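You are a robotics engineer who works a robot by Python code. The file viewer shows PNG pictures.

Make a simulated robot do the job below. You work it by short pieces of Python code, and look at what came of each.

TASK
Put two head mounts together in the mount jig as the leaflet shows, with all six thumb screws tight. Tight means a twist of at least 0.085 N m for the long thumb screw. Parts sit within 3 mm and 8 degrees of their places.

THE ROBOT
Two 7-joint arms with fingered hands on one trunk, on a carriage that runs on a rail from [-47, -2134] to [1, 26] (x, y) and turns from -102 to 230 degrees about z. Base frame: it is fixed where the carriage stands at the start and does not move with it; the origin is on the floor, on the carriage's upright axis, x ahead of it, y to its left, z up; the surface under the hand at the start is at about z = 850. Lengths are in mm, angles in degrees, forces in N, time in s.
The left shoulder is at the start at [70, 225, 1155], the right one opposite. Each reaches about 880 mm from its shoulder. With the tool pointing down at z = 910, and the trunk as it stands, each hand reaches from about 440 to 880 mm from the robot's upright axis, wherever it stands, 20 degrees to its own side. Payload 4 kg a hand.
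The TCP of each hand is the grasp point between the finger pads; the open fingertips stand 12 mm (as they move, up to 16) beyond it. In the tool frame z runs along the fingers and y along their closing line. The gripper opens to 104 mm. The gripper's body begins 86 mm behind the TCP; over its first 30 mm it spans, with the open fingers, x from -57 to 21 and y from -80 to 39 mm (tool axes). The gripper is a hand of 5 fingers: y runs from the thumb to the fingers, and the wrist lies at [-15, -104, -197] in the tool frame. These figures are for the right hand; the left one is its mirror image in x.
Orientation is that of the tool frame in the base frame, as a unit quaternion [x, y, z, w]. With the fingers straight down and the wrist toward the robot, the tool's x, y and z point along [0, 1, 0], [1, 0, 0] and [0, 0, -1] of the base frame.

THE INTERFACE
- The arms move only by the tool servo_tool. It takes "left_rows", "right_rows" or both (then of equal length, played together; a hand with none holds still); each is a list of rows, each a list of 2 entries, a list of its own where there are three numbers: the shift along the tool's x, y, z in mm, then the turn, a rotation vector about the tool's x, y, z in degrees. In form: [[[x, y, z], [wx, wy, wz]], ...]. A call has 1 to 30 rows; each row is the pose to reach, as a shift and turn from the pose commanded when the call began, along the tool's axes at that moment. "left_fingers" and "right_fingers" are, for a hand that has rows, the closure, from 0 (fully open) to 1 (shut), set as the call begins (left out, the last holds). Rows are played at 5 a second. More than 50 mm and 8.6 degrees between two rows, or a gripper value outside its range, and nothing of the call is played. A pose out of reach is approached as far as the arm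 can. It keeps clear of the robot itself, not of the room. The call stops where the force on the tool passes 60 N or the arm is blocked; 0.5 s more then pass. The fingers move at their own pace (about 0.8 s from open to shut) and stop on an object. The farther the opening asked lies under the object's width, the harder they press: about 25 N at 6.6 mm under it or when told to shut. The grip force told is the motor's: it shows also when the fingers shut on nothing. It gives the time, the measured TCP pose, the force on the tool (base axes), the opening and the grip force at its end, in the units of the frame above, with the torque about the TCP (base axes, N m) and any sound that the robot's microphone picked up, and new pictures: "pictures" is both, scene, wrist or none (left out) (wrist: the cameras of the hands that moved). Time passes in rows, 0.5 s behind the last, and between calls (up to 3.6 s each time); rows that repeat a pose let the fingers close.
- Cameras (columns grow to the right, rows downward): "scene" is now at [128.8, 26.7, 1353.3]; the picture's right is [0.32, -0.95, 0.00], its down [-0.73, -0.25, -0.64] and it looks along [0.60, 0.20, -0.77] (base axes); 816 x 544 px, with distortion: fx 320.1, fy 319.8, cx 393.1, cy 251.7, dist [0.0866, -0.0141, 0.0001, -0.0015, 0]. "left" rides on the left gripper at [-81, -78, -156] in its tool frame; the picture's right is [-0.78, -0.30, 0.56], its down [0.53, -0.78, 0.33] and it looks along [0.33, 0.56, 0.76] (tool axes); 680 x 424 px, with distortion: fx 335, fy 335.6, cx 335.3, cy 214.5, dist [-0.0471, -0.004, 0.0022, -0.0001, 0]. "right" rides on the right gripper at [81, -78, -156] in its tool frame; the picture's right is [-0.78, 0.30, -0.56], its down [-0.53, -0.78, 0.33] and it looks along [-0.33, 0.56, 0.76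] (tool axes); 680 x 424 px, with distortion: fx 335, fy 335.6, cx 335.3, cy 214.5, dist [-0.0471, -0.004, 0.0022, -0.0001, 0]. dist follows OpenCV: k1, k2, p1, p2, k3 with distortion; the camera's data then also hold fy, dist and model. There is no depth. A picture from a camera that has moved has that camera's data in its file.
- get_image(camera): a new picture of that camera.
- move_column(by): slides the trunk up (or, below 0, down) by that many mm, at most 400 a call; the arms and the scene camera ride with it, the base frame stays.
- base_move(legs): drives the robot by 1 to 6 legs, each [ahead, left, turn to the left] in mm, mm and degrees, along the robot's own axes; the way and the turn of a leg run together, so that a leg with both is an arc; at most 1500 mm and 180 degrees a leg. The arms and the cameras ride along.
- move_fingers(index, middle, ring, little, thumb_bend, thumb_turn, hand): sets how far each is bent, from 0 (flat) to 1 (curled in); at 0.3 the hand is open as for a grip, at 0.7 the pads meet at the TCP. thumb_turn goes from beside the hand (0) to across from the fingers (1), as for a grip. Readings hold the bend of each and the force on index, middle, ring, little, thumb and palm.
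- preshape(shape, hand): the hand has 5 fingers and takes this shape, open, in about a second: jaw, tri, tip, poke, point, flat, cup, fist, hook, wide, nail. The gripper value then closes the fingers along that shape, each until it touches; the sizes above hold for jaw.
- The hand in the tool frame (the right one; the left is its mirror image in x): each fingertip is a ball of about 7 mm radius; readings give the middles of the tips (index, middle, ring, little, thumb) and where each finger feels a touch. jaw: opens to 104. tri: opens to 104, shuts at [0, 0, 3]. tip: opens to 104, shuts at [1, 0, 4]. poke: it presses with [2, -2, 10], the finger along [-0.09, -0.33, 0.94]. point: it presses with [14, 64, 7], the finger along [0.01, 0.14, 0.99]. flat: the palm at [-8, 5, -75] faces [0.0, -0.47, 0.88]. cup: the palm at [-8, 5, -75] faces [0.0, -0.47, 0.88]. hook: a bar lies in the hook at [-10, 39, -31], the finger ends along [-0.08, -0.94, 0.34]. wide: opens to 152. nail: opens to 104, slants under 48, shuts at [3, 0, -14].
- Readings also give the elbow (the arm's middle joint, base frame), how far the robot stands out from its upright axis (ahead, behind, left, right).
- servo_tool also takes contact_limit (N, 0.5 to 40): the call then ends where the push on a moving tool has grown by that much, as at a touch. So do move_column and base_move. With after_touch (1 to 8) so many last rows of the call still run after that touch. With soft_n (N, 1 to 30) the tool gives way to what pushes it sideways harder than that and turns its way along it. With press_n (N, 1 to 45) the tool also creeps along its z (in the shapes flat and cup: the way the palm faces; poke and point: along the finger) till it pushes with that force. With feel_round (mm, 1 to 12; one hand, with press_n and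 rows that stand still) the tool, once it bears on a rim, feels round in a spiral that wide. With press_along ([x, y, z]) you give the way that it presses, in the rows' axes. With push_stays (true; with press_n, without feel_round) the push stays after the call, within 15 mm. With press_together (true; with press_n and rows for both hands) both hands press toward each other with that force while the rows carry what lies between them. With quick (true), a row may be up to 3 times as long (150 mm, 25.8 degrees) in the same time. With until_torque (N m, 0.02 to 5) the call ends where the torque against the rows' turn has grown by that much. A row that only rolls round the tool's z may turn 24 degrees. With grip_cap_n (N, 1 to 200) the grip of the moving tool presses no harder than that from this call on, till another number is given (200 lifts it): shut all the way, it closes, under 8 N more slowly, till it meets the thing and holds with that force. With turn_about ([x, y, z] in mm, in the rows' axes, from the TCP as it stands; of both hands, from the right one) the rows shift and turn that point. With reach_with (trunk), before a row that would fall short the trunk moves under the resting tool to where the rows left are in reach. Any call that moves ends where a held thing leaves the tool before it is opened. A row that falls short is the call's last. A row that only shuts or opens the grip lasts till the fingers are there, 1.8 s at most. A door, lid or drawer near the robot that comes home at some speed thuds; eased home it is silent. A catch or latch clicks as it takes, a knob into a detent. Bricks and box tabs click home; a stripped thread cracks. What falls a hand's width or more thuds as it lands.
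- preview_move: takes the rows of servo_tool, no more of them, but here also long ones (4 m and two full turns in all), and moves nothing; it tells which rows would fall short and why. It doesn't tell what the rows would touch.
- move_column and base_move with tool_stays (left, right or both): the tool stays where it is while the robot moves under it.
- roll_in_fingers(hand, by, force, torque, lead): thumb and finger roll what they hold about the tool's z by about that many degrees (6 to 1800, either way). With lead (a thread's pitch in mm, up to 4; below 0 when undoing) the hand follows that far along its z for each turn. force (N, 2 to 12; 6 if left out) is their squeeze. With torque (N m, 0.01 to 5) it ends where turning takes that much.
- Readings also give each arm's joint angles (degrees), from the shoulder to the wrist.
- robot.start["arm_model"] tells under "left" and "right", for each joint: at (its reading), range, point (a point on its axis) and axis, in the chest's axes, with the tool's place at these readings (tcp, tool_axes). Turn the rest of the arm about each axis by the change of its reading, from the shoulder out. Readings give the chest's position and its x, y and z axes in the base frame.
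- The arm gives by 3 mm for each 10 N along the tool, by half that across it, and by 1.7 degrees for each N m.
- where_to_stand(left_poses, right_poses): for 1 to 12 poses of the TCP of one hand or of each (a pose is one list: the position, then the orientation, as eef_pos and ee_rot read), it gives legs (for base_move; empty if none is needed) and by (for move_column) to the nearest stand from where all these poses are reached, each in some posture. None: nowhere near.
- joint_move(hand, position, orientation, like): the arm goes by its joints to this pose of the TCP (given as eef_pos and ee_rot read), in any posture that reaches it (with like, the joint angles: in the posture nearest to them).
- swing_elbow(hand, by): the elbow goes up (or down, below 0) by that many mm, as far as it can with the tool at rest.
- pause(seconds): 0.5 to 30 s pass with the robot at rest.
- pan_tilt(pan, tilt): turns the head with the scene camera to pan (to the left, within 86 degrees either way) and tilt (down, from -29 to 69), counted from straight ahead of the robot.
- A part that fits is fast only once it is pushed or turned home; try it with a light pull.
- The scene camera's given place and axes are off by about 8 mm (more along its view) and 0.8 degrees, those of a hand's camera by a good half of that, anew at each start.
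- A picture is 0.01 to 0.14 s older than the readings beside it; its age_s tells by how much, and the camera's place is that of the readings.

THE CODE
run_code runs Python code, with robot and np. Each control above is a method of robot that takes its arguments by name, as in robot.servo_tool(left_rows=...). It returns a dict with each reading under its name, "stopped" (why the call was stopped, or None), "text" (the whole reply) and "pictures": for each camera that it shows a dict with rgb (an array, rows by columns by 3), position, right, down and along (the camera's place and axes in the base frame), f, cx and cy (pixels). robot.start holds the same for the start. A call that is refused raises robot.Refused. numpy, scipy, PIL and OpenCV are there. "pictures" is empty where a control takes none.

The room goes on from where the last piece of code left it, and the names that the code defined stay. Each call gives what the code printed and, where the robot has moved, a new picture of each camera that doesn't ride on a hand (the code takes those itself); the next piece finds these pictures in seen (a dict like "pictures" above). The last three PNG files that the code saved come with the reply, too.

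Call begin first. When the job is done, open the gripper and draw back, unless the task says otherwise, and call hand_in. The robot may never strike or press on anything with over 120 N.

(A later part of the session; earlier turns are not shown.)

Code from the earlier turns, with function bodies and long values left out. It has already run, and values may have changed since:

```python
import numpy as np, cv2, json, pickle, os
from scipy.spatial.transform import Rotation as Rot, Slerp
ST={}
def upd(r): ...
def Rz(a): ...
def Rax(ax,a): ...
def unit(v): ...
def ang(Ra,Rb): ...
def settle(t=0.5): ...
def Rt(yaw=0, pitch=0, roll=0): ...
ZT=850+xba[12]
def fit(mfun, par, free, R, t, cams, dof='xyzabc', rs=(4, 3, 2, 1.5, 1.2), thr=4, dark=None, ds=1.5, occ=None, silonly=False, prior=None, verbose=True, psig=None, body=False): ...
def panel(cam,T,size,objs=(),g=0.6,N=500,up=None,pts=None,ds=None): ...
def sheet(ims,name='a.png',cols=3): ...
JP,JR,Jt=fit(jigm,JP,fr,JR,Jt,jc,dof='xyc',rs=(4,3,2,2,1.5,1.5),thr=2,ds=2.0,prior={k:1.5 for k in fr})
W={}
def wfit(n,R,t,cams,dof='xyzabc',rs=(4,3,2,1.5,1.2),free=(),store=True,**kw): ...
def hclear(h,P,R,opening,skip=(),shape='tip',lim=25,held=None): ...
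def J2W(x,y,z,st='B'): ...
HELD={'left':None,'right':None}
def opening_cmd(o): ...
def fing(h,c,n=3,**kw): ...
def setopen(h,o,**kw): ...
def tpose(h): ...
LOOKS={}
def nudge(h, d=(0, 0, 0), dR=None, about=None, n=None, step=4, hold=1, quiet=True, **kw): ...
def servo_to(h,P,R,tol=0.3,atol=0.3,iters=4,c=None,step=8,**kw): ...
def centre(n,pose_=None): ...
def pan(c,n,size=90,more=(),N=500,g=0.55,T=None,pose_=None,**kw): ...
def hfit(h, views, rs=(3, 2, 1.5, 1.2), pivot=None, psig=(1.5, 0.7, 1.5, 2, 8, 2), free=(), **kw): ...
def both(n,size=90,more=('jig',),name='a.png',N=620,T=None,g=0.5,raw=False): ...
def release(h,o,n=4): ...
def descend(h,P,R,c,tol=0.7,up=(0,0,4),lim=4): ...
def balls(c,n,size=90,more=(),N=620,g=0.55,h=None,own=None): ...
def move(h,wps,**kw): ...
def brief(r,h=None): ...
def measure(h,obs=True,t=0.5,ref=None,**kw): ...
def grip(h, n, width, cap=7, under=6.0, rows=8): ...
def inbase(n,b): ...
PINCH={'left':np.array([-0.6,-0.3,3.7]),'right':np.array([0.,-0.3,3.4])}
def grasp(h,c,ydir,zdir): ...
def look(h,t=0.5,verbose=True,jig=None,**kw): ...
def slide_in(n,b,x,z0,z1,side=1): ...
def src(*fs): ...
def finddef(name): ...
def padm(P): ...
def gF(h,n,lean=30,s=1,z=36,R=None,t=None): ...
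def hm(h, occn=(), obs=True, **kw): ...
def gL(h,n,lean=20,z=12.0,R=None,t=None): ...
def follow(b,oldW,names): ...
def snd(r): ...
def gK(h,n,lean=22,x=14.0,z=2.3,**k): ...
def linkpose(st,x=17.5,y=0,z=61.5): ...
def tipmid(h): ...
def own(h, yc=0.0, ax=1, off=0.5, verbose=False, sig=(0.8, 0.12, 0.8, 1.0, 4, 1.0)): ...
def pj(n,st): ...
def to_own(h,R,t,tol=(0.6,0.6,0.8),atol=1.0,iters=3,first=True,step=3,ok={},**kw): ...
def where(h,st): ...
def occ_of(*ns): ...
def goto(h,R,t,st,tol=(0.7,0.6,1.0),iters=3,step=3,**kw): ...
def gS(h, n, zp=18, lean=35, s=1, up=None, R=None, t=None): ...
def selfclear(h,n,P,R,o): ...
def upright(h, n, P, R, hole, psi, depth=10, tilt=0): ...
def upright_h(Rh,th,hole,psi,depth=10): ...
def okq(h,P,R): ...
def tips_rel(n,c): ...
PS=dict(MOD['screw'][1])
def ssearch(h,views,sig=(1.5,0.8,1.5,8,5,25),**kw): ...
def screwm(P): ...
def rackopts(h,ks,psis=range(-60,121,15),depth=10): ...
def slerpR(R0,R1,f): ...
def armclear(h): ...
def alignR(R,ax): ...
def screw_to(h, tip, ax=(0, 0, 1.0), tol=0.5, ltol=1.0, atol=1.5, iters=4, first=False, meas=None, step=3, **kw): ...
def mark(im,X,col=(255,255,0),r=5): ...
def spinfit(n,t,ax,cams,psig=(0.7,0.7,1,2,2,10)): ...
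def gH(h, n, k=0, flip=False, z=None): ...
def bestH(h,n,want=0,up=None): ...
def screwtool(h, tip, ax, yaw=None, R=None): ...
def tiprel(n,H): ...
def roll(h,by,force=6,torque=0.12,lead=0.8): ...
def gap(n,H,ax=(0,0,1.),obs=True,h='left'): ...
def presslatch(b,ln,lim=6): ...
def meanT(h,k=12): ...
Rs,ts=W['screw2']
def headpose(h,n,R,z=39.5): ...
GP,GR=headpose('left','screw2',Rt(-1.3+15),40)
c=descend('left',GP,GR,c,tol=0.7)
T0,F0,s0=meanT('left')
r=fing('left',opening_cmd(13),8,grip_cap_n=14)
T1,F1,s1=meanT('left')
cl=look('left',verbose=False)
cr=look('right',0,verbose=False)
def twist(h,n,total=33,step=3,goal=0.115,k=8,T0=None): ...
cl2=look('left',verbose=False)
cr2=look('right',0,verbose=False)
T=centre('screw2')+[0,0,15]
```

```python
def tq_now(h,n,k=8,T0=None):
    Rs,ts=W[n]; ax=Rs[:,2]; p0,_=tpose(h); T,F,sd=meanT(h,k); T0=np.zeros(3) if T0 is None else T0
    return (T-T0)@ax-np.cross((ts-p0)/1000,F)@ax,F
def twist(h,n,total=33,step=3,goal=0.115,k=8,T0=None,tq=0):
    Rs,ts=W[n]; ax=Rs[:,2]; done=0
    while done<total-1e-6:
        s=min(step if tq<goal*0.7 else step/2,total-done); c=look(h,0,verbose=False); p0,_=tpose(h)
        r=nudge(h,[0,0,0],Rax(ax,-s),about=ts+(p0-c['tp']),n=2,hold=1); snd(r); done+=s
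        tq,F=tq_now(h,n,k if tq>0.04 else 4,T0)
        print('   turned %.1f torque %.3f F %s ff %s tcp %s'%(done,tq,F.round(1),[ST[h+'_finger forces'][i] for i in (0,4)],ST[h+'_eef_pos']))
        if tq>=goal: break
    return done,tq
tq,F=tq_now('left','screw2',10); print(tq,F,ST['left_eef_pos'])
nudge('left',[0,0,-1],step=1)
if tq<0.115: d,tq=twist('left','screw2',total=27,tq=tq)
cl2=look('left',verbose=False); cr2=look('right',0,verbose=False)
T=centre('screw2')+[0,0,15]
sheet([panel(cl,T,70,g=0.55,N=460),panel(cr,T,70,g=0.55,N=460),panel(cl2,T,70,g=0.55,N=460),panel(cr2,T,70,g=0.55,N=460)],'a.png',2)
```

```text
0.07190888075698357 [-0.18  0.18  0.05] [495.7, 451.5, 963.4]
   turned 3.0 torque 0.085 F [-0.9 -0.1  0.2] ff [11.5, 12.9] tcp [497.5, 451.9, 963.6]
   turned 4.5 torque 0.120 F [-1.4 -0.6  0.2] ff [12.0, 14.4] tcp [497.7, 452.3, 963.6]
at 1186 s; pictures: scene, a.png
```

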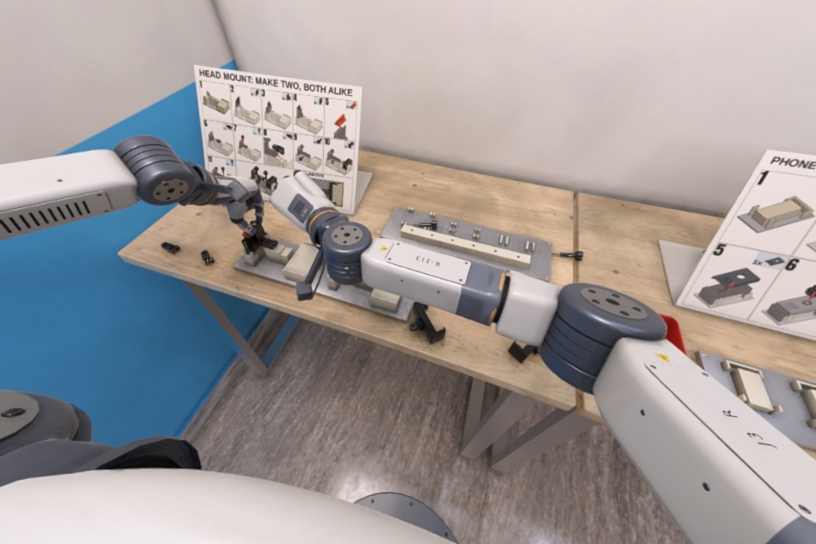

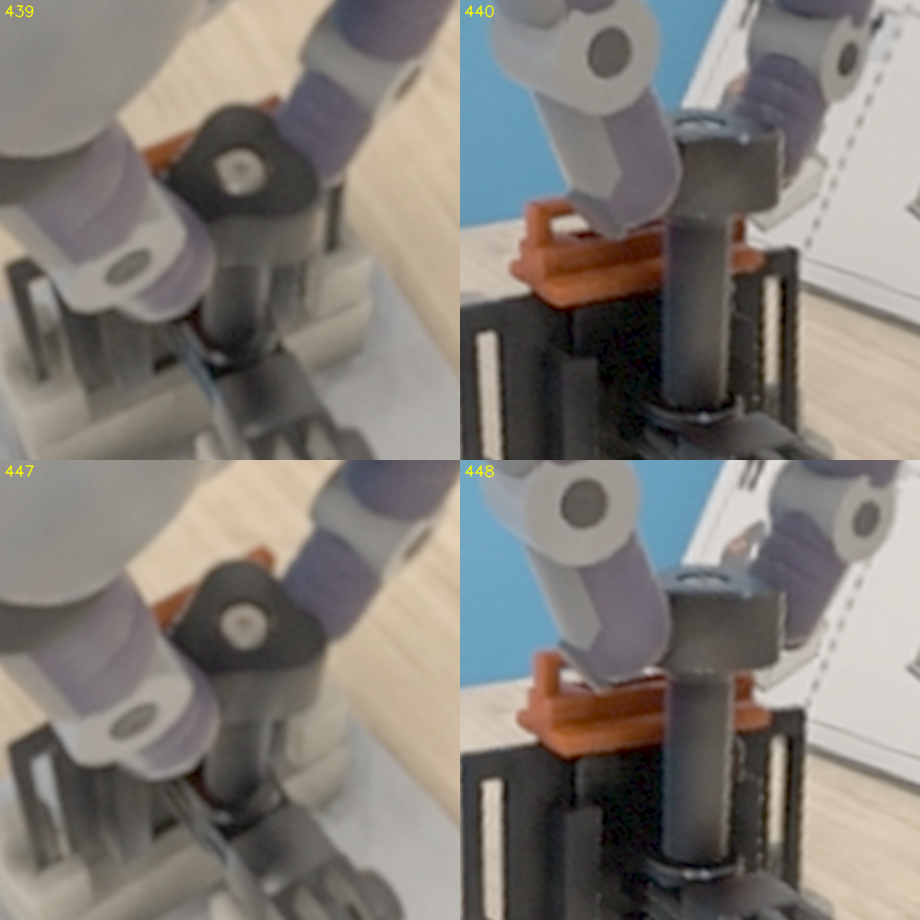

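```python
tq,F=tq_now('left','screw2',20); print('torque',round(tq,3),F)
def letgo(h,n,back=6,o=31,up=30):
    Rs,ts=W[n]; ax=Rs[:,2]; p0,_=tpose(h)
    r=nudge(h,[0,0,0],Rax(ax,back),about=p0,n=3,hold=1); snd(r)
    r=release(h,o,4); snd(r); r=nudge(h,ax*up,step=5); snd(r)
letgo('left','screw2')
cl=look('left'); cr=look('right',0)
def checkst(b,st,pad,buckle,latch,cams,more=()):
    oldW=W[b]
    wfit(b,*W[b],cams,rs=(2.5,2,1.5,1.2),psig=[0.6,0.6,0.5,0.7,1.5,0.7],occ=occ_of(pad,buckle,latch,'jig',*more)); pj(b,st)
    wfit(latch,*W[latch],cams,rs=(3,2,1.5,1.2),psig=[1,1,1,2,2,2],occ=occ_of(*more)); inbase(latch,b)
checkst('base1','A','pad1','buckle1','latch2',[cl,cr],('screw2','link3'))
wfit('link3',*W['link3'],[cl,cr],rs=(2.5,1.5,1.2),psig=[1,1,0.5,1,1,2],occ=occ_of('buckle1','screw2')); pj('link3','A')
T=J2W(20,0,78,'A')
sheet([pan(cl,'link3',100,more=('base1','latch2','screw2'),T=T,N=520),pan(cr,'link3',100,more=('base1','latch2','screw2'),T=T,N=520)],'a.png',2)
TIGHT={'A1':round(tq,3)}
```

```text
torque 0.092 [-0.575 -0.635  0.75 ]
t=1198.9 stop=None | left p=[497.7, 452.4, 963.8] F=[0.4, 0.8, 0.8] T=[0.0, 0.01, 0.03] open=31.7 grip=0.0 ff=[0.0, 0.0, 0.0, 0.0, 0.0, 0.0]
   mean F [0.01, -0.01, 0.12]
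loc 449 left n 397 d [-0.02 -0.48 -0.02  0.01 -0.08  0.04] sd 0.17 tcp [495.79 451.82 992.85]
loc 450 right n 139 d [ 0.41  0.16  0.29 -0.02  0.12 -0.04] sd 0.3 tcp [ 538.61  349.52 1032.73]
base1 fit n=714 good=0.32 rms=0.16 t=[496.32 469.99 886.05] eul=[  0.2   0.3 -91.2] sd=[0.19 0.26 0.17 0.33 0.26 0.21]
   base1 in jig [ 0.32  0.79 35.5 ] [0.2 0.3 0.1]
latch2 fit n=300 good=0.25 rms=0.20 t=[495.88 469.23 937.24] eul=[  0.7   3.2 -91.8] sd=[0.23 0.24 0.21 1.08 0.75 0.76]
   latch2 in base1: [ 0.53 -0.26 51.2 ] [ 0.6  3.  -0.6] pinch None
link3 fit n=408 good=0.22 rms=0.21 t=[495.33 452.34 911.96] eul=[  0.5  -0.3 -90.3] sd=[0.27 0.2  0.31 0.7  0.78 0.56]
   link3 in jig [17.99  0.2  61.41] [ 0.5 -0.3  0.9]
at 1201 s; pictures: scene, a.png
```

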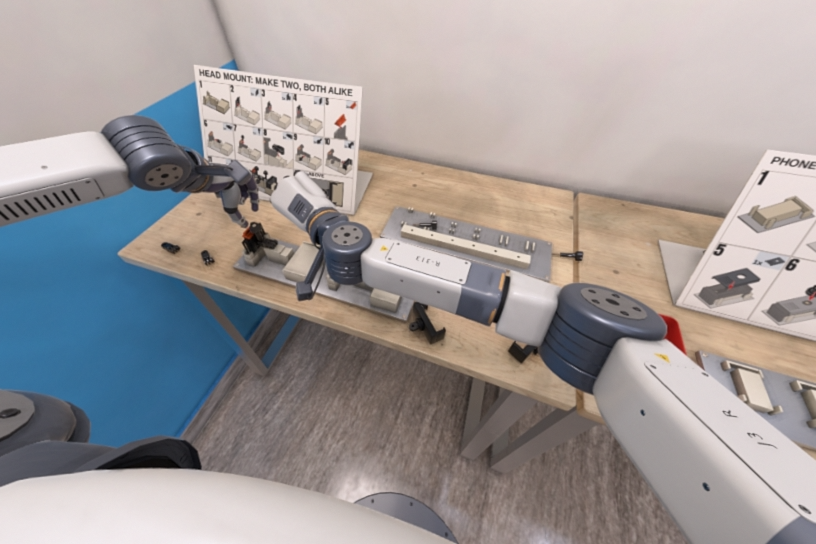

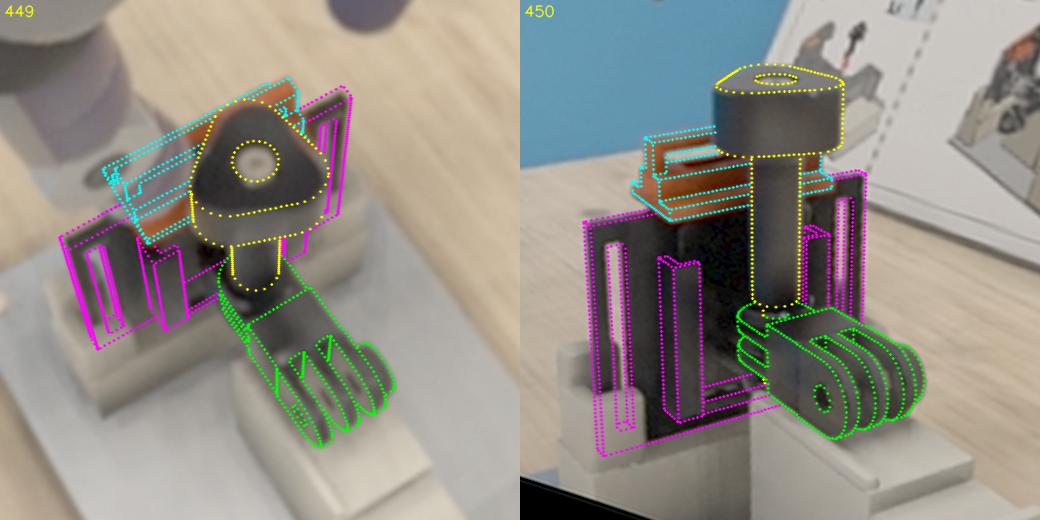

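```python
def regrip_head(h,n,R,z=40,o=31,first=True):
    GP,GR=headpose(h,n,R,z); ax=W[n][0][:,2]
    setopen(h,o)
    if first: move(h,[(GP+ax*22,GR)],step=6,astep=5)
    c=look(h,verbose=False); c=servo_to(h,GP+ax*14,GR,tol=1.0,atol=1,c=c,iters=2)
    return descend(h,GP,GR,c,tol=0.8,up=ax*4)
def firm(h,n,goal=0.14,total=30,cap=16):
    T0,F0,s0=meanT(h,14); print('   free',T0.round(3),F0.round(2))
    r=fing(h,opening_cmd(12),8,grip_cap_n=cap); snd(r); print('   grip',r[h+'_finger forces'],r[h+'_touch'])
    d,tq=twist(h,n,total=total,goal=goal,T0=T0,k=7)
    tq2,F=tq_now(h,n,12,T0); print('   held torque %.3f'%tq2); return d,tq,tq2
W['screw2']=(W['screw2'][0],J2W(17.9,0.3,69.15,'A'))
c=regrip_head('left','screw2',Rt(-1.3+15))
d,tq,tq2=firm('left','screw2')
```

```text
path: near [] margin 30 q [40, 88, -51, 114, 56, -55, 51] 
   servo 451 n 359 err [ 0.41  1.07 -7.79] 0.39
   servo 452 n 354 err [ 0.66 -0.12  0.03] 0.25
   servo 453 n 330 err [-0.68 -1.27 -2.9 ] 0.22
   servo 454 n 319 err [ 0.17  0.49 -0.84] 0.54
   servo 455 n 338 err [ 0.   -0.27  0.04] 0.4
   free [ 0.001 -0.001  0.005] [ 0.05  0.32 -0.04]
   grip [11.4, 0.0, 0.1, 0.0, 12.3, 0.0] [[-2.1, 9.5, 4.2], None, None, None, [0.0, -12.5, 3.4]]
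   turned 3.0 torque 0.043 F [-0.   0.4  0.7] ff [13.9, 13.7] tcp [496.5, 452.2, 961.9]
   turned 6.0 torque 0.024 F [-0.3  0.  -0.1] ff [14.8, 15.3] tcp [496.6, 452.1, 962.0]
   turned 9.0 torque 0.080 F [-0.2 -0.6  0.3] ff [14.5, 15.9] tcp [495.8, 452.0, 962.8]
   turned 12.0 torque 0.109 F [-0.1 -0.4 -0. ] ff [13.3, 14.8] tcp [495.6, 451.9, 963.0]
   turned 13.5 torque 0.152 F [-1.9 -1.5  1.4] ff [12.8, 16.3] tcp [496.2, 451.8, 964.1]
   held torque 0.159
at 1244 s; pictures: scene
```

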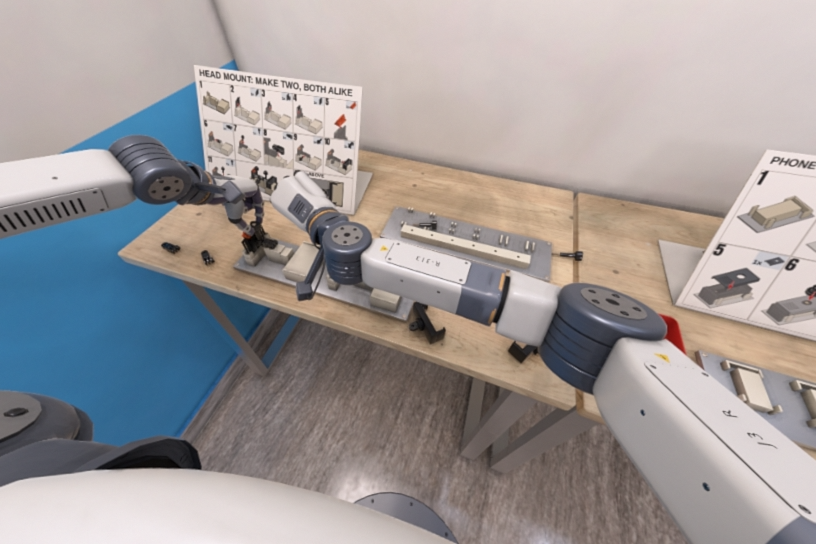

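```python
letgo('left','screw2',back=9)
cl=look('left'); cr=look('right',0)
wfit('screw2',*W['screw2'],[cl,cr],rs=(3,2,1.5,1.2),psig=[0.7,0.7,0.5,1,1,8]); R=W['screw2'][0]; print('lobe az',np.degrees(np.arctan2(R[1,0],R[0,0]))%120)
Q,R,t=fit(screwm,PS,[],*W['screw2'],[LOOKS[449],LOOKS[450]],rs=(3,2,1.5,1.2),psig=[0.7,0.7,0.5,1,1,8],dark=90,silonly=True); print('before',np.degrees(np.arctan2(R[1,0],R[0,0]))%120)
wfit('link3',*W['link3'],[cl,cr],rs=(2.5,1.5,1.2),psig=[1,1,0.5,1,1,2],occ=occ_of('buckle1','screw2')); pj('link3','A')
T=J2W(18,0,108,'A')
sheet([panel(LOOKS[449],T,60,g=0.55,N=420),panel(cl,T,60,g=0.55,N=420)],'a.png',2)
TIGHT={'A1':0.155}
```

```text
t=1247.9 stop=None | left p=[495.7, 452.5, 962.6] F=[0.1, 0.1, 0.2] T=[0.0, 0.02, 0.0] open=29.9 grip=0.0 ff=[0.0, 0.0, 0.1, 0.0, 0.0, 0.0]
   mean F [0.08, -0.28, 0.44]
loc 461 left n 402 d [ 0.62  0.87 -0.77 -0.03  0.08  0.07] sd 0.16 tcp [495.68 452.54 993.19]
loc 462 right n 139 d [ 0.4   0.16  0.29 -0.02  0.12 -0.05] sd 0.3 tcp [ 538.6   349.54 1032.74]
screw2 fit n=277 good=0.23 rms=0.24 t=[495.62 452.2  919.64] eul=[-0.7 -0.8 63.8] sd=[0.27 0.38 0.18 0.51 0.39 2.46]
lobe az 63.79688441768815
fit n=284 good=0.22 rms=0.25 t=[495.61 452.32 919.65] eul=[-1.  -0.6 64.4] sd=[0.26 0.36 0.19 0.5  0.38 2.49]
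before 64.44264064553406
link3 fit n=407 good=0.22 rms=0.21 t=[495.12 452.22 911.9 ] eul=[  0.6  -0.6 -89.4] sd=[0.27 0.19 0.3  0.66 0.76 0.57]
   link3 in jig [18.11 -0.02 61.35] [ 0.6 -0.5  1.8]
at 1250 s; pictures: scene, a.png
```

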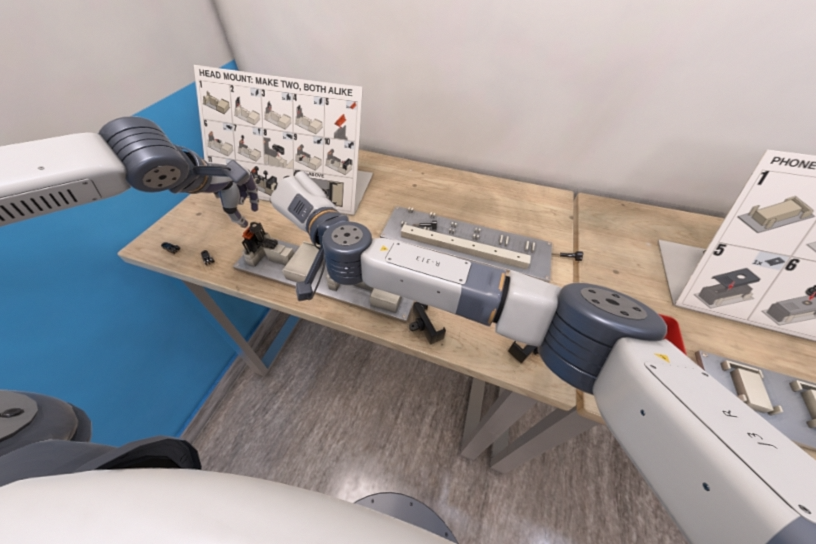

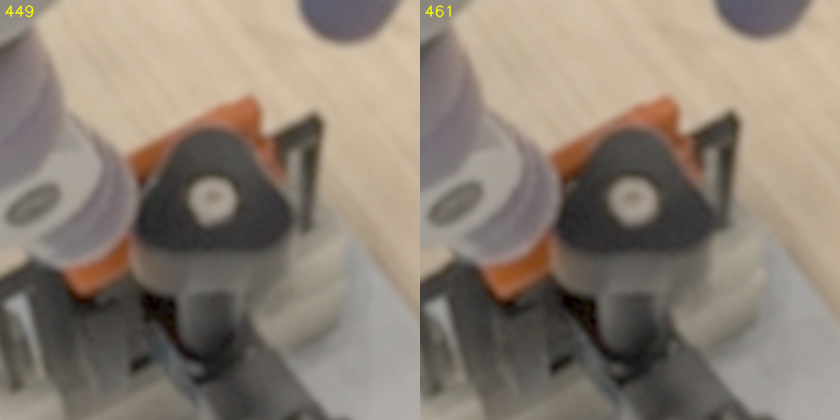

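```python
W['link3']=(JR@Rz(0.7),J2W(17.9,0.2,61.5,'A')); W['buckle1']=(JR.copy(),J2W(17.9,0.25,61.4,'A'))
def right_away(far=True):
    p0,R0=tpose('right'); wps=[(p0+[-20,-60,40],R0)]
    if p0[1]>200: wps+=[(np.array([500,100,1070.]),Rt(40,25))]
    wps+=[(np.array([500,-100,1090.]),Rt(20,20))]
    if far: wps+=[(np.array([500,-400,1150.]),Rt(-10,10))]
    move('right',wps)
right_away()
for n in ('screw5','screw4'):
    print(n)
    for zp in (4,7,10,13,16,19,22):
        o=[]
        for lean in (20,30):
            P,R=gS('left',n,zp,lean,1,up=2.5 if n=='screw5' else 0.3)
            o.append((lean,float(selfclear('left',n,P,R,7)[0]),[tuple(map(str,x)) for x in hclear('left',P,R,13,skip=(n,))[:3]]))
        print('  ',zp,*o)
```

```text
path: near [] margin 7 q [73, 88, -58, 124, 64, -71, 49] 
screw5
   4 (20, 14.4, [('-2.1', 'thumb', 'rack'), ('-0.4', 'thumb2', 'rack'), ('0.9', 'index', 'rack')]) (30, 11.9, [('-3.5', 'thumb', 'rack'), ('-1.0', 'thumb2', 'rack'), ('0.9', 'index', 'rack')])
   7 (20, 11.9, [('-4.5', 'thumb', 'rack'), ('0.3', 'thumb2', 'rack'), ('1.3', 'index', 'rack')]) (30, 9.7, [('-5.7', 'thumb', 'rack'), ('-0.3', 'thumb2', 'rack'), ('1.4', 'index', 'rack')])
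   10 (20, 9.4, [('-6.4', 'thumb', 'rack'), ('1.0', 'thumb2', 'rack'), ('1.7', 'index', 'rack')]) (30, 7.4, [('-7.0', 'thumb', 'rack'), ('0.3', 'thumb2', 'rack'), ('1.8', 'index', 'rack')])
   13 (20, 6.8, [('-8.0', 'thumb', 'rack'), ('1.6', 'thumb2', 'rack'), ('2.1', 'index', 'rack')]) (30, 5.2, [('-8.3', 'thumb', 'rack'), ('1.0', 'thumb2', 'rack'), ('2.2', 'index', 'rack')])
   16 (20, 4.4, [('-7.5', 'thumb', 'rack'), ('2.3', 'thumb2', 'rack'), ('2.6', 'index', 'rack')]) (30, 2.8, [('-7.5', 'thumb', 'rack'), ('1.6', 'thumb2', 'rack'), ('2.6', 'index', 'rack')])
   19 (20, 1.8, [('-6.8', 'thumb', 'rack'), ('2.9', 'thumb2', 'rack'), ('3.0', 'index', 'rack')]) (30, 0.7, [('-7.4', 'thumb', 'rack'), ('2.3', 'thumb2', 'rack'), ('3.0', 'index', 'rack')])
   22 (20, -0.6, [('-6.8', 'thumb', 'rack'), ('3.4', 'index', 'rack'), ('3.6', 'thumb2', 'rack')]) (30, -1.6, [('-7.1', 'thumb', 'rack'), ('3.0', 'thumb2', 'rack'), ('3.1', 'index', 'rack')])
screw4
   4 (20, 18.1, [('-3.4', 'thumb', 'jig'), ('6.6', 'index', 'screw3'), ('8.7', 'thumb', 'table')]) (30, 16.1, [('-3.4', 'thumb', 'jig'), ('6.7', 'index', 'screw3'), ('8.7', 'thumb', 'table')])
   7 (20, 15.2, [('-4.0', 'thumb', 'jig'), ('7.2', 'index', 'screw3'), ('8.1', 'thumb', 'table')]) (30, 13.4, [('-4.0', 'thumb', 'jig'), ('7.2', 'index', 'screw3'), ('8.1', 'thumb', 'table')])
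   10 (20, 12.3, [('-4.2', 'thumb', 'jig'), ('7.5', 'thumb', 'table'), ('8.3', 'index', 'screw3')]) (30, 10.6, [('-4.6', 'thumb', 'jig'), ('7.4', 'thumb', 'table'), ('8.3', 'index', 'screw3')])
   13 (20, 9.4, [('-4.0', 'thumb', 'jig'), ('6.9', 'thumb', 'table'), ('8.6', 'index', 'table')]) (30, 7.9, [('-4.1', 'thumb', 'jig'), ('6.8', 'thumb', 'table'), ('8.6', 'index', 'table')])
   16 (20, 6.5, [('-3.8', 'thumb', 'jig'), ('6.2', 'thumb', 'table'), ('8.0', 'index', 'table')]) (30, 5.3, [('-3.5', 'thumb', 'jig'), ('6.2', 'thumb', 'table'), ('8.0', 'index', 'table')])
   19 (20, 3.7, [('-1.3', 'thumb', 'jig'), ('5.6', 'thumb', 'table'), ('7.4', 'index', 'table')]) (30, 2.5, [('-1.9', 'thumb', 'jig'), ('5.6', 'thumb', 'table'), ('7.4', 'index', 'table')])
   22 (20, 0.9, [('1.5', 'thumb', 'jig'), ('5.0', 'thumb', 'table'), ('6.7', 'index', 'table')]) (30, -0.2, [('0.8', 'thumb', 'jig'), ('5.0', 'thumb', 'table'), ('6.1', 'thumb2', 'clamp1')])
at 1257 s; pictures: scene
```

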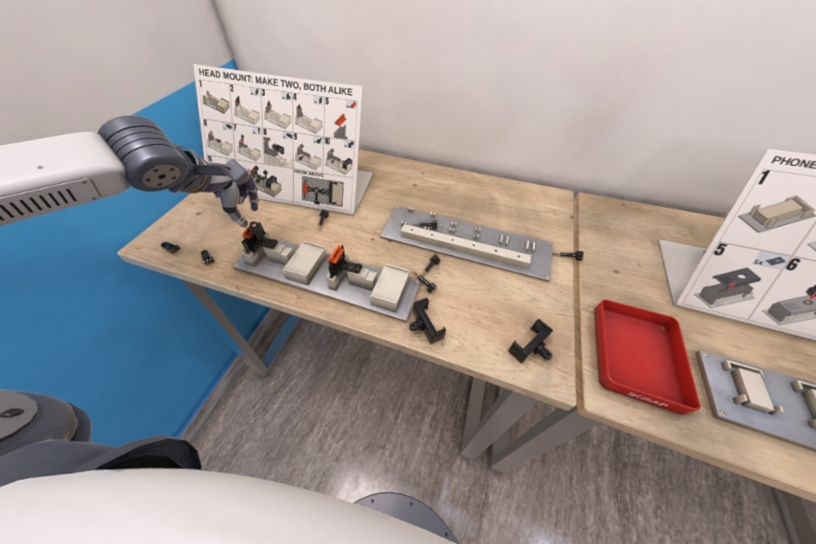

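```python
for n in ('screw5','screw4','screw3','screw1','screw6'):
    R,t=W[n]; a=R[:,2]; l=unit(np.cross([0,0,1],a)); u=np.cross(a,l); print(n,'lobe angle from up',round(np.degrees(np.arctan2(R[:,0]@l,R[:,0]@u))%120),'head h',round((t+38*a)[2]-ZT,1))
    for h in ('left','right'):
      if n=='screw1' and h=='right': continue
      for s in (1,-1):
        for lean in (-20,0,20,35,45):
            P,R_=gS(h,n,38,lean,s,up=0.5); q=okq(h,P,R_)
            if not q or q[0]<6: continue
            cl_=[x for x in hclear(h,P,R_,29,skip=(n,)) if not(x[2]=='table' and x[1] in('thumb','index'))]
            print('   ',h,s,lean,q,[tuple(map(str,x)) for x in cl_[:3]])
```

```text
screw5 lobe angle from up 119 head h 18.5
    left 1 -20 (52, [73, 29, -95, 70, 50, -38, 78]) [('-1.3', 'thumb', 'rack'), ('-0.8', 'index', 'rack'), ('1.4', 'thumb2', 'rack')]
    left 1 0 (43, [75, 20, -97, 66, 45, -57, 72]) [('-0.3', 'thumb', 'rack'), ('0.5', 'index', 'rack'), ('2.7', 'thumb2', 'rack')]
    left 1 20 (31, [76, 8, -100, 54, 41, -71, 64]) [('0.1', 'thumb', 'rack'), ('1.7', 'index', 'rack'), ('1.7', 'thumb2', 'rack')]
    left 1 35 (20, [64, -3, -74, 40, 11, -82, 46]) [('-0.4', 'thumb', 'rack'), ('-0.1', 'thumb2', 'rack'), ('2.1', 'index', 'rack')]
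    left 1 45 (10, [66, -13, -77, 21, 7, -79, 43]) [('-1.2', 'thumb', 'rack'), ('-1.2', 'thumb2', 'rack'), ('2.3', 'index', 'rack')]
    right 1 0 (11, [73, -12, -93, 33, 51, -49, 52]) [('-0.8', 'thumb', 'rack'), ('-0.4', 'index', 'rack'), ('2.2', 'thumb2', 'rack')]
    right 1 20 (21, [66, -2, -77, 42, 53, -41, 47]) [('-0.1', 'thumb', 'rack'), ('0.8', 'index', 'rack'), ('2.2', 'thumb2', 'rack')]
    right 1 35 (26, [71, 3, -97, 42, 90, -22, 40]) [('-0.1', 'thumb', 'rack'), ('0.9', 'thumb2', 'rack'), ('1.5', 'index', 'rack')]
    right 1 45 (26, [60, 3, -71, 39, 91, -26, 19]) [('-1.2', 'ring', 'rack'), ('-0.5', 'thumb', 'rack'), ('-0.3', 'thumb2', 'rack')]
screw4 lobe angle from up 1 head h 10.5
    left 1 -20 (41, [40, 40, -60, 103, 49, -51, 38]) [('6.6', 'little', 'jig'), ('10.0', 'ring', 'jig'), ('10.6', 'thumb', 'jig')]
    left 1 0 (37, [44, 34, -66, 107, 28, -68, 44]) [('5.3', 'thumb2', 'clamp1'), ('6.6', 'thumb', 'clamp1'), ('13.0', 'thumb', 'jig')]
    left 1 20 (37, [75, 26, -107, 107, 26, -75, 70]) [('-1.1', 'thumb2', 'clamp1'), ('1.8', 'thumb', 'clamp1'), ('13.0', 'thumb3', 'clamp1')]
    left 1 35 (27, [76, 18, -112, 104, 23, -88, 68]) [('0.2', 'thumb2', 'clamp1'), ('0.7', 'thumb', 'clamp1'), ('10.9', 'thumb3', 'clamp1')]
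    left 1 45 (23, [15, 0, -45, 100, -39, -85, 2]) [('1.1', 'thumb', 'clamp1'), ('1.1', 'thumb2', 'clamp1'), ('11.8', 'thumb', 'jig')]
    left -1 0 (9, [76, 4, -99, 50, 101, -106, -155]) [('3.4', 'mid', 'clamp1'), ('9.2', 'index2', 'clamp1'), ('9.9', 'index', 'clamp1')]
    left -1 20 (6, [77, -5, -109, 46, 96, -109, -143]) [('0.5', 'index2', 'clamp1'), ('2.6', 'mid', 'clamp1'), ('4.6', 'index3', 'clamp1')]
    right 1 -20 (11, [74, -12, -106, 66, 49, -99, 99]) [('8.7', 'thumb', 'jig'), ('11.5', 'thumb2', 'jig'), ('13.6', 'thumb3', 'jig')]
    right 1 0 (23, [71, 2, -100, 85, 37, -92, 112]) [('9.0', 'thumb2', 'clamp1'), ('9.3', 'thumb', 'clamp1'), ('11.8', 'thumb', 'jig')]
    right 1 20 (32, [60, 13, -92, 98, 18, -83, 119]) [('1.0', 'thumb2', 'clamp1'), ('3.6', 'thumb', 'clamp1'), ('12.6', 'thumb', 'jig')]
    right 1 35 (42, [50, 20, -86, 102, 4, -71, 125]) [('-1.2', 'thumb2', 'clamp1'), ('1.1', 'thumb', 'clamp1'), ('11.5', 'thumb3', 'clamp1')]
    right 1 45 (41, [26, 18, -61, 103, -9, -60, 109]) [('0.2', 'thumb2', 'clamp1'), ('0.7', 'thumb', 'clamp1'), ('7.0', 'little', 'table')]
    right -1 0 (13, [70, -10, -83, 30, 103, -96, -119]) [('4.6', 'index2', 'clamp1'), ('7.2', 'little', 'jig'), ('7.9', 'index', 'clamp1')]
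    right -1 20 (29, [63, 6, -75, 55, 103, -83, -122]) [('-2.3', 'index2', 'clamp1'), ('2.0', 'index3', 'clamp1'), ('4.7', 'index', 'clamp1')]
    right -1 35 (36, [57, 13, -69, 64, 104, -75, -132]) [('-0.3', 'index2', 'clamp1'), ('1.0', 'index3', 'clamp1'), ('2.6', 'mid', 'clamp1')]
    right -1 45 (32, [48, 14, -58, 67, 101, -75, -140]) [('0.7', 'index2', 'clamp1'), ('1.6', 'mid', 'clamp1'), ('2.5', 'index', 'clamp1')]
screw3 lobe angle from up 119 head h 10.3
    left 1 -20 (16, [27, -6, -31, 84, -32, -99, 101]) [('11.8', 'index', 'rack'), ('12.2', 'little', 'screw4'), ('14.6', 'little', 'jig')]
    left 1 0 (14, [73, 8, -97, 67, 51, -101, 133]) [('11.6', 'index', 'rack'), ('14.8', 'index2', 'rack'), ('17.2', 'index2', 'table')]
    left 1 20 (11, [75, -7, -103, 35, 64, -104, 109]) [('9.8', 'index', 'rack'), ('11.1', 'index2', 'rack'), ('15.0', 'index3', 'rack')]
    left -1 -20 (53, [56, 30, -66, 73, 95, -60, -88]) [('10.6', 'thumb', 'rack'), ('16.0', 'index2', 'table'), ('21.8', 'thumb2', 'table')]
    left -1 0 (36, [64, 18, -68, 49, 100, -79, -86]) [('11.0', 'thumb', 'rack'), ('17.2', 'index2', 'table'), ('19.2', 'ring', 'rack')]
    right 1 -20 (35, [60, 12, -79, 77, 46, -48, -9]) [('12.0', 'index', 'rack'), ('15.6', 'index2', 'table'), ('18.7', 'index2', 'rack')]
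    right 1 0 (31, [61, 8, -72, 62, 74, -53, -27]) [('12.3', 'index', 'rack'), ('13.0', 'ring', 'rack'), ('16.2', 'index2', 'rack')]
    right 1 20 (23, [70, 0, -88, 34, 119, -59, -46]) [('-0.3', 'ring', 'rack'), ('4.6', 'little', 'rack'), ('7.8', 'mid', 'rack')]
screw1 lobe angle from up 1 head h 10.3
    left 1 -20 (25, [63, 37, -78, 67, 32, -90, 141]) [('6.5', 'thumb', 'leaf'), ('11.6', 'index', 'leaf'), ('16.7', 'index2', 'table')]
    left 1 0 (24, [73, 26, -91, 42, 54, -91, 121]) [('-3.0', 'cam', 'leaf'), ('7.7', 'thumb', 'leaf'), ('11.7', 'index', 'leaf')]
    left -1 -20 (47, [52, 44, -46, 49, 99, -65, -101]) [('4.7', 'cam', 'screw2'), ('8.3', 'index', 'leaf'), ('10.3', 'thumb', 'leaf')]
screw6 lobe angle from up 119 head h 9.5
    right 1 -20 (50, [65, 27, -80, 65, 32, -59, 38]) [('14.7', 'index2', 'table'), ('20.5', 'thumb2', 'table')]
    right 1 0 (56, [68, 33, -83, 63, 56, -44, 33]) [('16.1', 'index2', 'table'), ('22.5', 'thumb2', 'table')]
    right 1 20 (52, [56, 32, -57, 54, 75, -45, 8]) [('4.9', 'wrist', 'leaf2'), ('15.8', 'index2', 'table'), ('21.8', 'thumb2', 'table')]
at 1257 s; pictures: none, as the robot has not moved
```

```python
def hover(h,n,GP,GR,via=(),o=None,up=(55,24),fitkw=None,show=True,more=()):
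    if o: setopen(h,o)
    p0,R0=tpose(h); wps=[(p0+[0,0,35],R0)]+list(via)+[(GP+[0,0,up[0]+60],GR),(GP+[0,0,up[0]],GR)]
    move(h,wps); c1=look(h)
    move(h,[(GP+[0,0,up[1]],GR)],step=8); c2=look(h)
    wfit(n,*W[n],[c1,c2],**(fitkw or dict(psig=[2,2,0.3,1.5,1.5,3],rs=(3,2,1.5,1.2))))
    print(ST[h+'_joint angles'])
    if show: sheet([pan(c1,n,90,more=more,N=460),balls(c2,n,90,N=460,more=more),panel(c1,centre(n),90,g=0.45,N=460)],'a.png',3)
    return c1,c2
GP,GR=gS('left','screw5',38,22,1,up=0.5)
c1,c2=hover('left','screw5',GP,GR,via=[(np.array([560,300,1050.]),GR)],o=29,more=('rack',))
```

```text
path: near [] margin 18 q [76, 10, -89, 59, 37, -80, 58] 
t=1262.7 stop=None | left p=[705.9, 109.8, 925.1] F=[-0.9, -1.3, 1.2] T=[-0.04, -0.01, 0.01] open=28.5 grip=0.1 ff=[0.0, 0.1, 0.0, 0.1, 0.1, 0.0]
Traceback (most recent call last):
  File "code176", line 11, in <module>
    c1,c2=hover('left','screw5',GP,GR,via=[(np.array([560,300,1050.]),GR)],o=29,more=('rack',))
          ~~~~~^^^^^^^^^^^^^^^^^^^^^^^^^^^^^^^^^^^^^^^^^^^^^^^^^^^^^^^^^^^^^^^^^^^^^^^^^^^^^^^^
  File "code176", line 4, in hover
    move(h,wps); c1=look(h)
    ~~~~^^^^^^^
  File "code56", line 4, in move
    settle(0.5); return _move1(h,wps,**kw)
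                        ~~~~~~^^^^^^^^^^^^
RuntimeError: fell short by [-5.5  1.6 -3.1] 0.2 q=[65.8, 8.7, -69.9, 60.7, 19.6, -85.9, 49.4]
at 1263 s; pictures: scene
```

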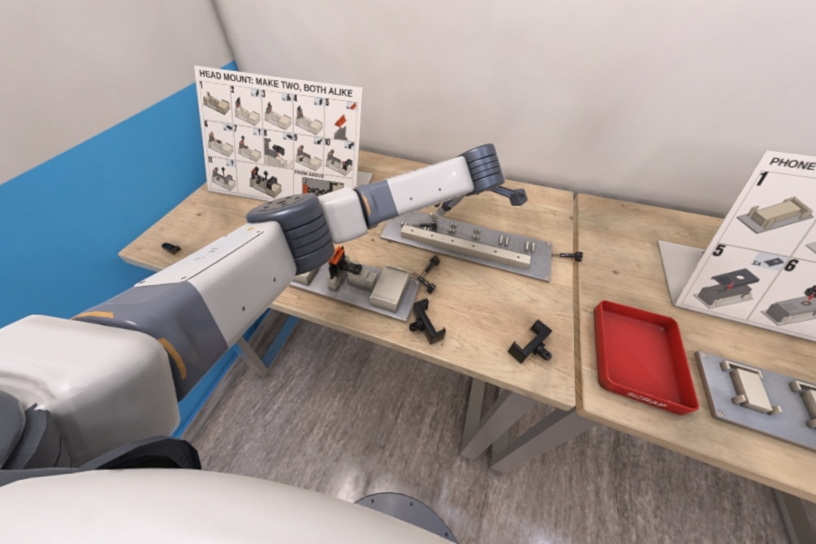

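```python
def hover2(h,n,GP,GR,up=24,fitkw=None,show=True,more=()):
    c1=look(h)
    move(h,[(GP+[0,0,up],GR)],step=8); c2=look(h)
    wfit(n,*W[n],[c1,c2],**(fitkw or dict(psig=[2,2,0.3,1.5,1.5,3],rs=(3,2,1.5,1.2))))
    print(ST[h+'_joint angles'])
    if show: sheet([pan(c1,n,90,more=more,N=460),balls(c2,n,90,N=460,more=more),panel(c1,centre(n),90,g=0.45,N=460)],'a.png',3)
    return c1,c2
def mv(h,wps,**kw):
    try: return move(h,wps,**kw)
    except RuntimeError as e:
        if 'fell short' not in str(e): raise
        settle(0.5); p,R=tpose(h); err=np.linalg.norm(p-wps[-1][0]); print('  short by',round(err,1),ST[h+'_joint angles'])
        if err>12 or ang(R,wps[-1][1])>3: raise
def hover(h,n,GP,GR,via=(),o=None,up=(55,24),lift=35,**kw):
    if o: setopen(h,o)
    p0,R0=tpose(h); mv(h,[(p0+[0,0,lift],R0)]+list(via)+[(GP+[0,0,up[0]+60],GR),(GP+[0,0,up[0]],GR)])
    return hover2(h,n,GP,GR,up[1],**kw)
c1,c2=hover2('left','screw5',GP,GR,more=('rack',))
```

```text
loc 463 left n 588 d [-0.71  0.4  -0.17 -0.06  0.05  0.02] sd 0.12 tcp [706.01 109.76 926.41]
  path: near [(10.3, 'thumb', 'rack')] margin 30 q [65, 7, -72, 56, 19, -82, 51] 
loc 464 left n 513 d [ 0.33  1.3   0.24 -0.12 -0.05  0.03] sd 0.1 tcp [716.26 107.16 899.6 ]
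screw5 fit n=276 good=0.52 rms=0.16 t=[705.22 146.77 863.73] eul=[ -6.6 -82.  105.2] sd=[0.19 0.4  0.28 0.59 1.02 0.39]
[64.9, 5.7, -70.2, 53.3, 18.3, -81.2, 49.6]
at 1266 s; pictures: scene, a.png
```

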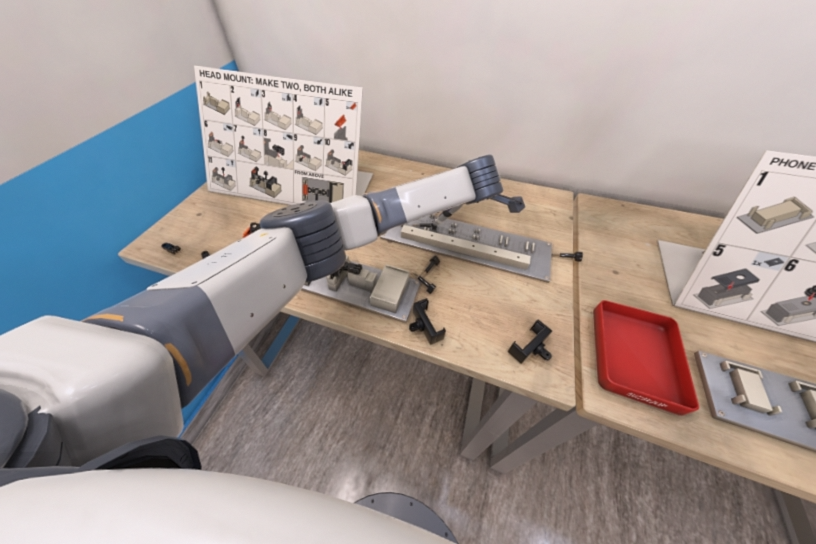

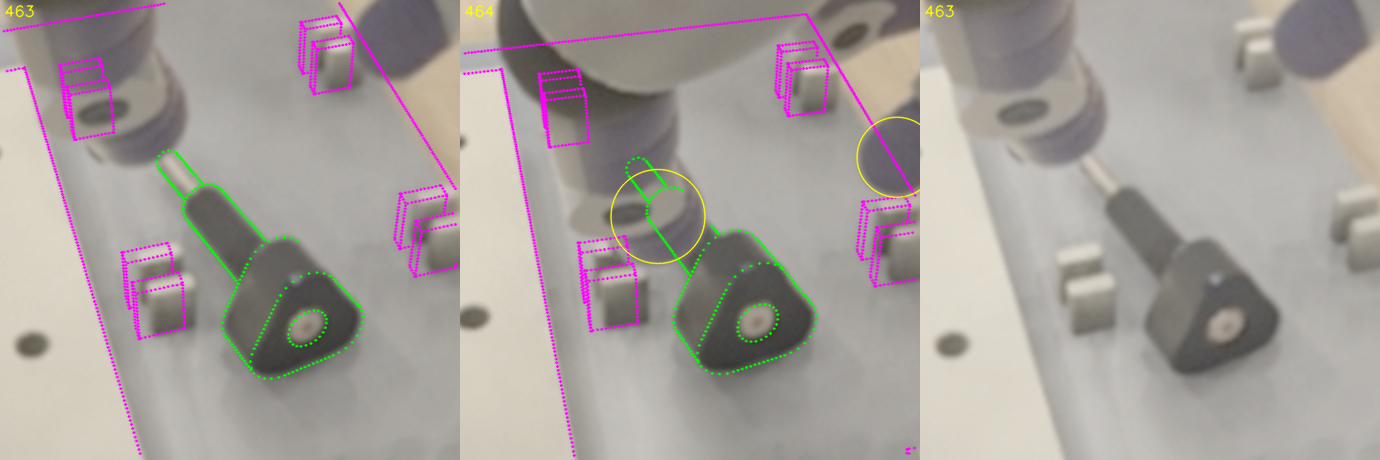

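```python
def pick_lying(h,n,zp,lean,s,c,width,surf=0.0,hgt=9.9,cap=5,under=5.5):
    GP,GR=gS(h,n,zp,lean,s); dz=ZT+surf+hgt-(GP+GR@PINCH[h])[2]
    GP=GP+[0,0,max(dz,0)]
    c=descend(h,GP+[0,0,1.2],GR,c,tol=0.9); tips_rel(n,c)
    for k in range(3):
        e=GP-c['tp']
        if abs(e[2])<0.45 and np.linalg.norm(e[:2])<1.2: break
        r=nudge(h,e*[0.6,0.6,0.8],step=0.5,contact_limit=2,hold=2); c=look(h,verbose=False); tips_rel(n,c); print('   F',ST[h+'_mean force'],ST[h+'_touch'])
        if max(ST[h+'_finger forces'])>0.5: break
    c=grip(h,n,width,cap=cap,under=under,rows=10); tips_rel(n,c)
    r=nudge(h,[0,0,7],step=1.2,quiet=False,hold=5,contact_limit=4); print(ST[h+'_touch'],ST[h+'_fingertips'][0],ST[h+'_fingertips'][4])
    return r
r=pick_lying('left','screw5',39,22,1,c2,23.6,surf=8)
c=look('left',verbose=False)
ssearch('left',[c]); hfit('left',[c],verbose=True,psig=(1,0.3,1,5,8,5)); measure.c=c; measure.co=None
n,Rh,th=HELD['left']; print('axis in tool',Rh[:,2].round(2),'origin',th.round(1))
both('screw5',80,more=(),raw=True,N=520)
```

```text
servo 465 n 424 err [-0.29  0.78 -4.25] 0.25
   servo 466 n 416 err [ 0.25 -0.11  0.31] 0.49
   tips (along, side, up) [array([38.3, 22.4,  0.3]), array([ 38.6, -21.8,   1.4])] heights [np.float64(18.8), np.float64(19.9)]
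   tips (along, side, up) [array([38.4, 21.4,  0.3]), array([ 38.7, -22.8,   1.4])] heights [np.float64(18.8), np.float64(19.9)]
   F [-0.21, -0.31, 0.14] [[0.1, 8.7, 4.0], None, None, None, [3.8, -11.8, 3.3]]
   tips (along, side, up) [array([38.2, 22.4, -0.6]), array([ 38.4, -21.8,   0.5])] heights [np.float64(17.8), np.float64(18.9)]
   F [0.06, 0.51, -0.09] [[0.1, 8.7, 4.0], None, None, None, [3.8, -11.8, 3.3]]
t=1274.9 stop=None | left p=[711.5, 107.3, 872.6] F=[-0.1, -0.1, 1.1] T=[0.02, 0.01, 0.03] open=18.9 grip=3.9 ff=[2.8, 0.1, 0.0, 0.0, 2.6, 0.0]
   mean F [0.04, -0.07, 0.14]
   tips [0.2, 16.0, 3.6] [-0.4, -16.9, 3.4] ['left_touch: [[-0.8, 11.2, 4.9], -, -, -, [-1.5, -11.3, 5.3]]']
   tips (along, side, up) [array([38.3, 16.1,  0.7]), array([ 38.7, -16.8,   0.4])] heights [np.float64(19.2), np.float64(19.0)]
t=1277.8 stop=stopped in row 11 (left hand): the held thing left the tool | left p=[712.4, 107.0, 878.5] F=[0.3, 0.1, -0.2] T=[0.0, -0.01, 0.01] open=18.9 grip=0.1 ff=[0.0, 0.1, 0.0, 0.0, 0.0, 0.0]
   mean F [0.07, 0.33, 0.29]
[[-0.8, 11.2, 4.9], None, None, None, [-1.5, -11.3, 5.3]] [-1.7, 16.3, 3.0] [-0.4, -16.9, 3.4]
ssearch [-6.8 -1.   2.9 -3.3 -0.6  3.2] 480 -> 1241
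hfit screw5 good 0.16 pinch in part [ 6.59 -1.58 34.73] change rot [2.6 0.9 2.7] pos [ 0.35 -0.01 -0.11] sd [0.47 0.27 0.57 2.79 3.51 2.27] {}
axis in tool [-0.84 -0.02 -0.54] origin [25.7 -0.9 27.6]
at 1278 s; pictures: scene, a.png
```

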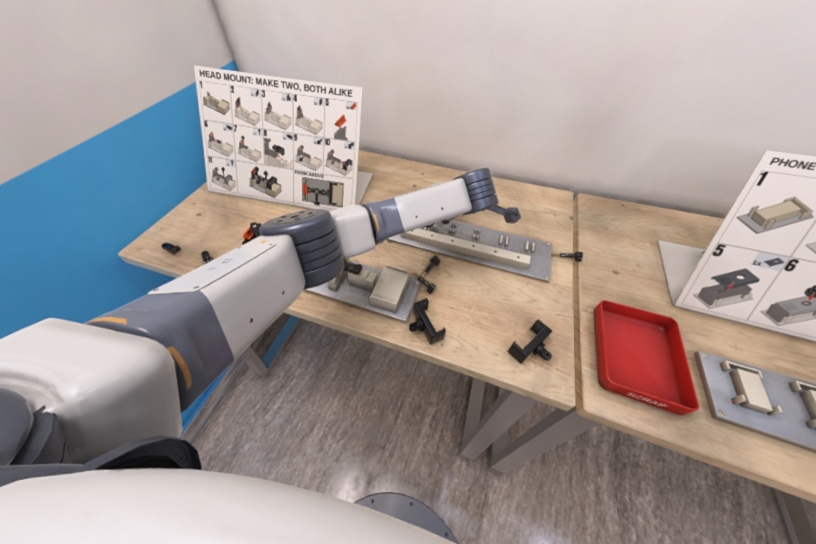

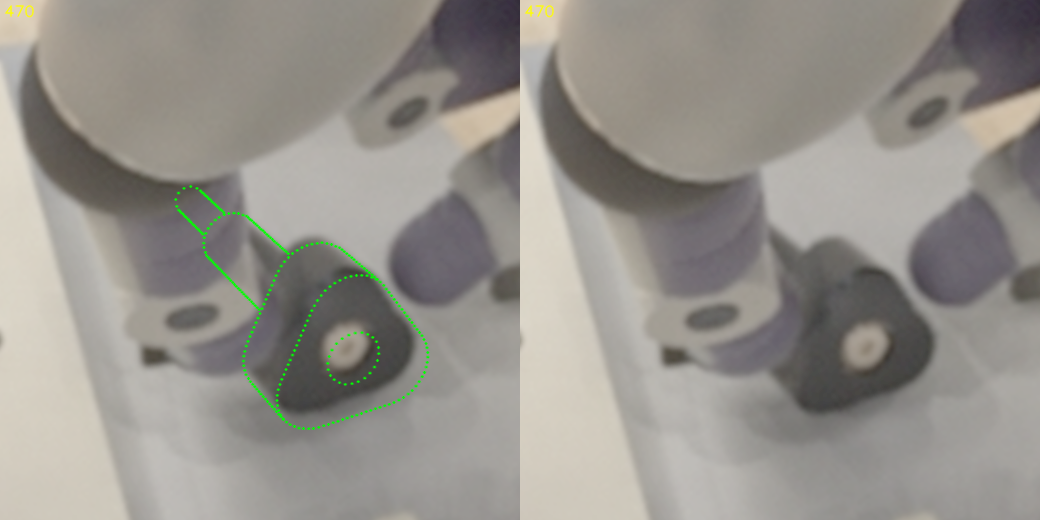

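```python
HELD['left']=None
setopen('left',29); nudge('left',[0,0,16],step=5)
c2=look('left')
W['screw5']=(Rot.from_euler('xyz',[-6.6,-82,105.2],degrees=True).as_matrix(),np.array([705.22,146.77,863.73]))
wfit('screw5',*W['screw5'],[c2],psig=[2,2,0.1,0.5,0.5,3],rs=(4,3,2,1.5,1.2))
def pick_lying(h,n,zp,lean,s,c,width,surf=0.0,cap=6,under=8,beta=2.3,lift=True):
    GP,GR=gS(h,n,zp,lean,s); Rs,ts=W[n]; ah=unit([Rs[0,2],Rs[1,2],0]); ctr=GP+GR@PINCH[h]; ctr[2]=ZT+surf+11.0
    Q=Rax(ah,beta); Q=Q if (Q@GR[:,1])[2]<0 else Q.T; GR=Q@GR; GP=ctr-GR@PINCH[h]
    c=descend(h,GP,GR,c,tol=0.9); tips_rel(n,c)
    for k in range(4):
        e=GP-c['tp']
        r=nudge(h,[e[0]*0.5,e[1]*0.5,-1.2],step=0.5,contact_limit=2.5,hold=3); c=look(h,verbose=False); tips_rel(n,c); ff=ST[h+'_finger forces']; print('   F',ST[h+'_mean force'],ff[0],ff[4])
        if ff[0]+ff[4]>1.0: break
    c=grip(h,n,width,cap=cap,under=under,rows=10); tips_rel(n,c)
    if lift:
        r=nudge(h,[0,0,7],step=1.2,quiet=False,hold=5); print(ST[h+'_touch'],ST[h+'_fingertips'][0],ST[h+'_fingertips'][4])
    return r
r=pick_lying('left','screw5',38.5,22,1,c2,23.0,surf=8)
c=look('left',verbose=False); measure.c=c; measure.co=None
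if r['left_grip_force']>1:
    ssearch('left',[c]); hfit('left',[c],verbose=True,psig=(1,0.3,1,5,8,5))
    n,Rh,th=HELD['left']; print('axis in tool',Rh[:,2].round(2),'origin',th.round(1))
both('screw5',80,more=(),raw=True,N=520)
```

```text
loc 471 left n 494 d [-0.48 -0.3   0.2  -0.08  0.04 -0.08] sd 0.11 tcp [712.09 107.62 895.9 ]
screw5 fit n=119 good=0.36 rms=0.17 t=[705.6  145.65 863.72] eul=[ -6.6 -82.1 105.8] sd=[0.59 0.37 0.1  0.45 0.49 0.93]
   servo 472 n 430 err [-0.35  0.02 -4.98] 0.35
   servo 473 n 419 err [ 0.01 -0.65 -0.13] 0.36
   tips (along, side, up) [array([37.1, 20.8, -0.6]), array([ 37.7, -22.6,   2.8])] heights [np.float64(17.6), np.float64(21.1)]
   tips (along, side, up) [array([37.5, 19.9, -1.9]), array([ 38.1, -23.5,   1.5])] heights [np.float64(16.4), np.float64(19.9)]
   F [-0.02, -0.43, 0.0] 0.1 0.1
t=1287.2 stop=stopped in row 4 (left hand): the force on the tool changed by as much as was asked | left p=[711.0, 107.0, 870.7] F=[0.4, -0.3, 0.6] T=[-0.01, -0.01, -0.01] open=30.2 grip=0.0 ff=[0.7, 0.0, 0.0, 0.0, 0.0, 0.0]
   tips (along, side, up) [array([38.2, 20.6, -1.5]), array([ 38.4, -23.6,   1.6])] heights [np.float64(16.9), np.float64(20.0)]
   F [-0.02, 0.28, 1.59] 2.2 0.0
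t=1290.2 stop=None | left p=[711.1, 107.0, 870.6] F=[0.2, -0.3, 0.7] T=[0.02, -0.02, 0.02] open=20.9 grip=3.4 ff=[2.7, 0.0, 0.0, 0.0, 2.2, 0.0]
   mean F [-0.02, 0.03, 1.03]
   tips [0.3, 15.7, 3.5] [-0.3, -19.2, 3.4] ['left_touch: [[-0.2, 9.6, 4.9], -, -, -, [-1.1, -12.9, 5.2]]']
   tips (along, side, up) [array([38. , 14.9, -1. ]), array([ 38.8, -20. ,   0.3])] heights [np.float64(17.4), np.float64(18.7)]
t=1292.5 stop=None | left p=[709.9, 105.7, 877.6] F=[-0.7, 0.6, -0.2] T=[-0.03, 0.01, 0.01] open=20.9 grip=2.8 ff=[2.2, 0.0, 0.0, 0.2, 2.0, 0.0]
   mean F [0.19, -0.09, 0.24]
[[0.5, 10.0, 4.2], None, None, None, [-0.7, -12.7, 4.9]] [0.3, 15.7, 3.5] [-0.3, -19.2, 3.4]
ssearch [-5.8 -0.8  2.4  3.5 -5.9 -7.2] 934 -> 1295
hfit screw5 good 0.11 pinch in part [ 3.78  0.62 34.61] change rot [-2.6  0.4  1.9] pos [ 0.57  0.03 -0.36] sd [0.51 0.26 0.56 2.76 6.24 3.12] {}
axis in tool [-0.89 -0.16 -0.42] origin [29.2  5.9 21.4]
at 1293 s; pictures: scene, a.png
```

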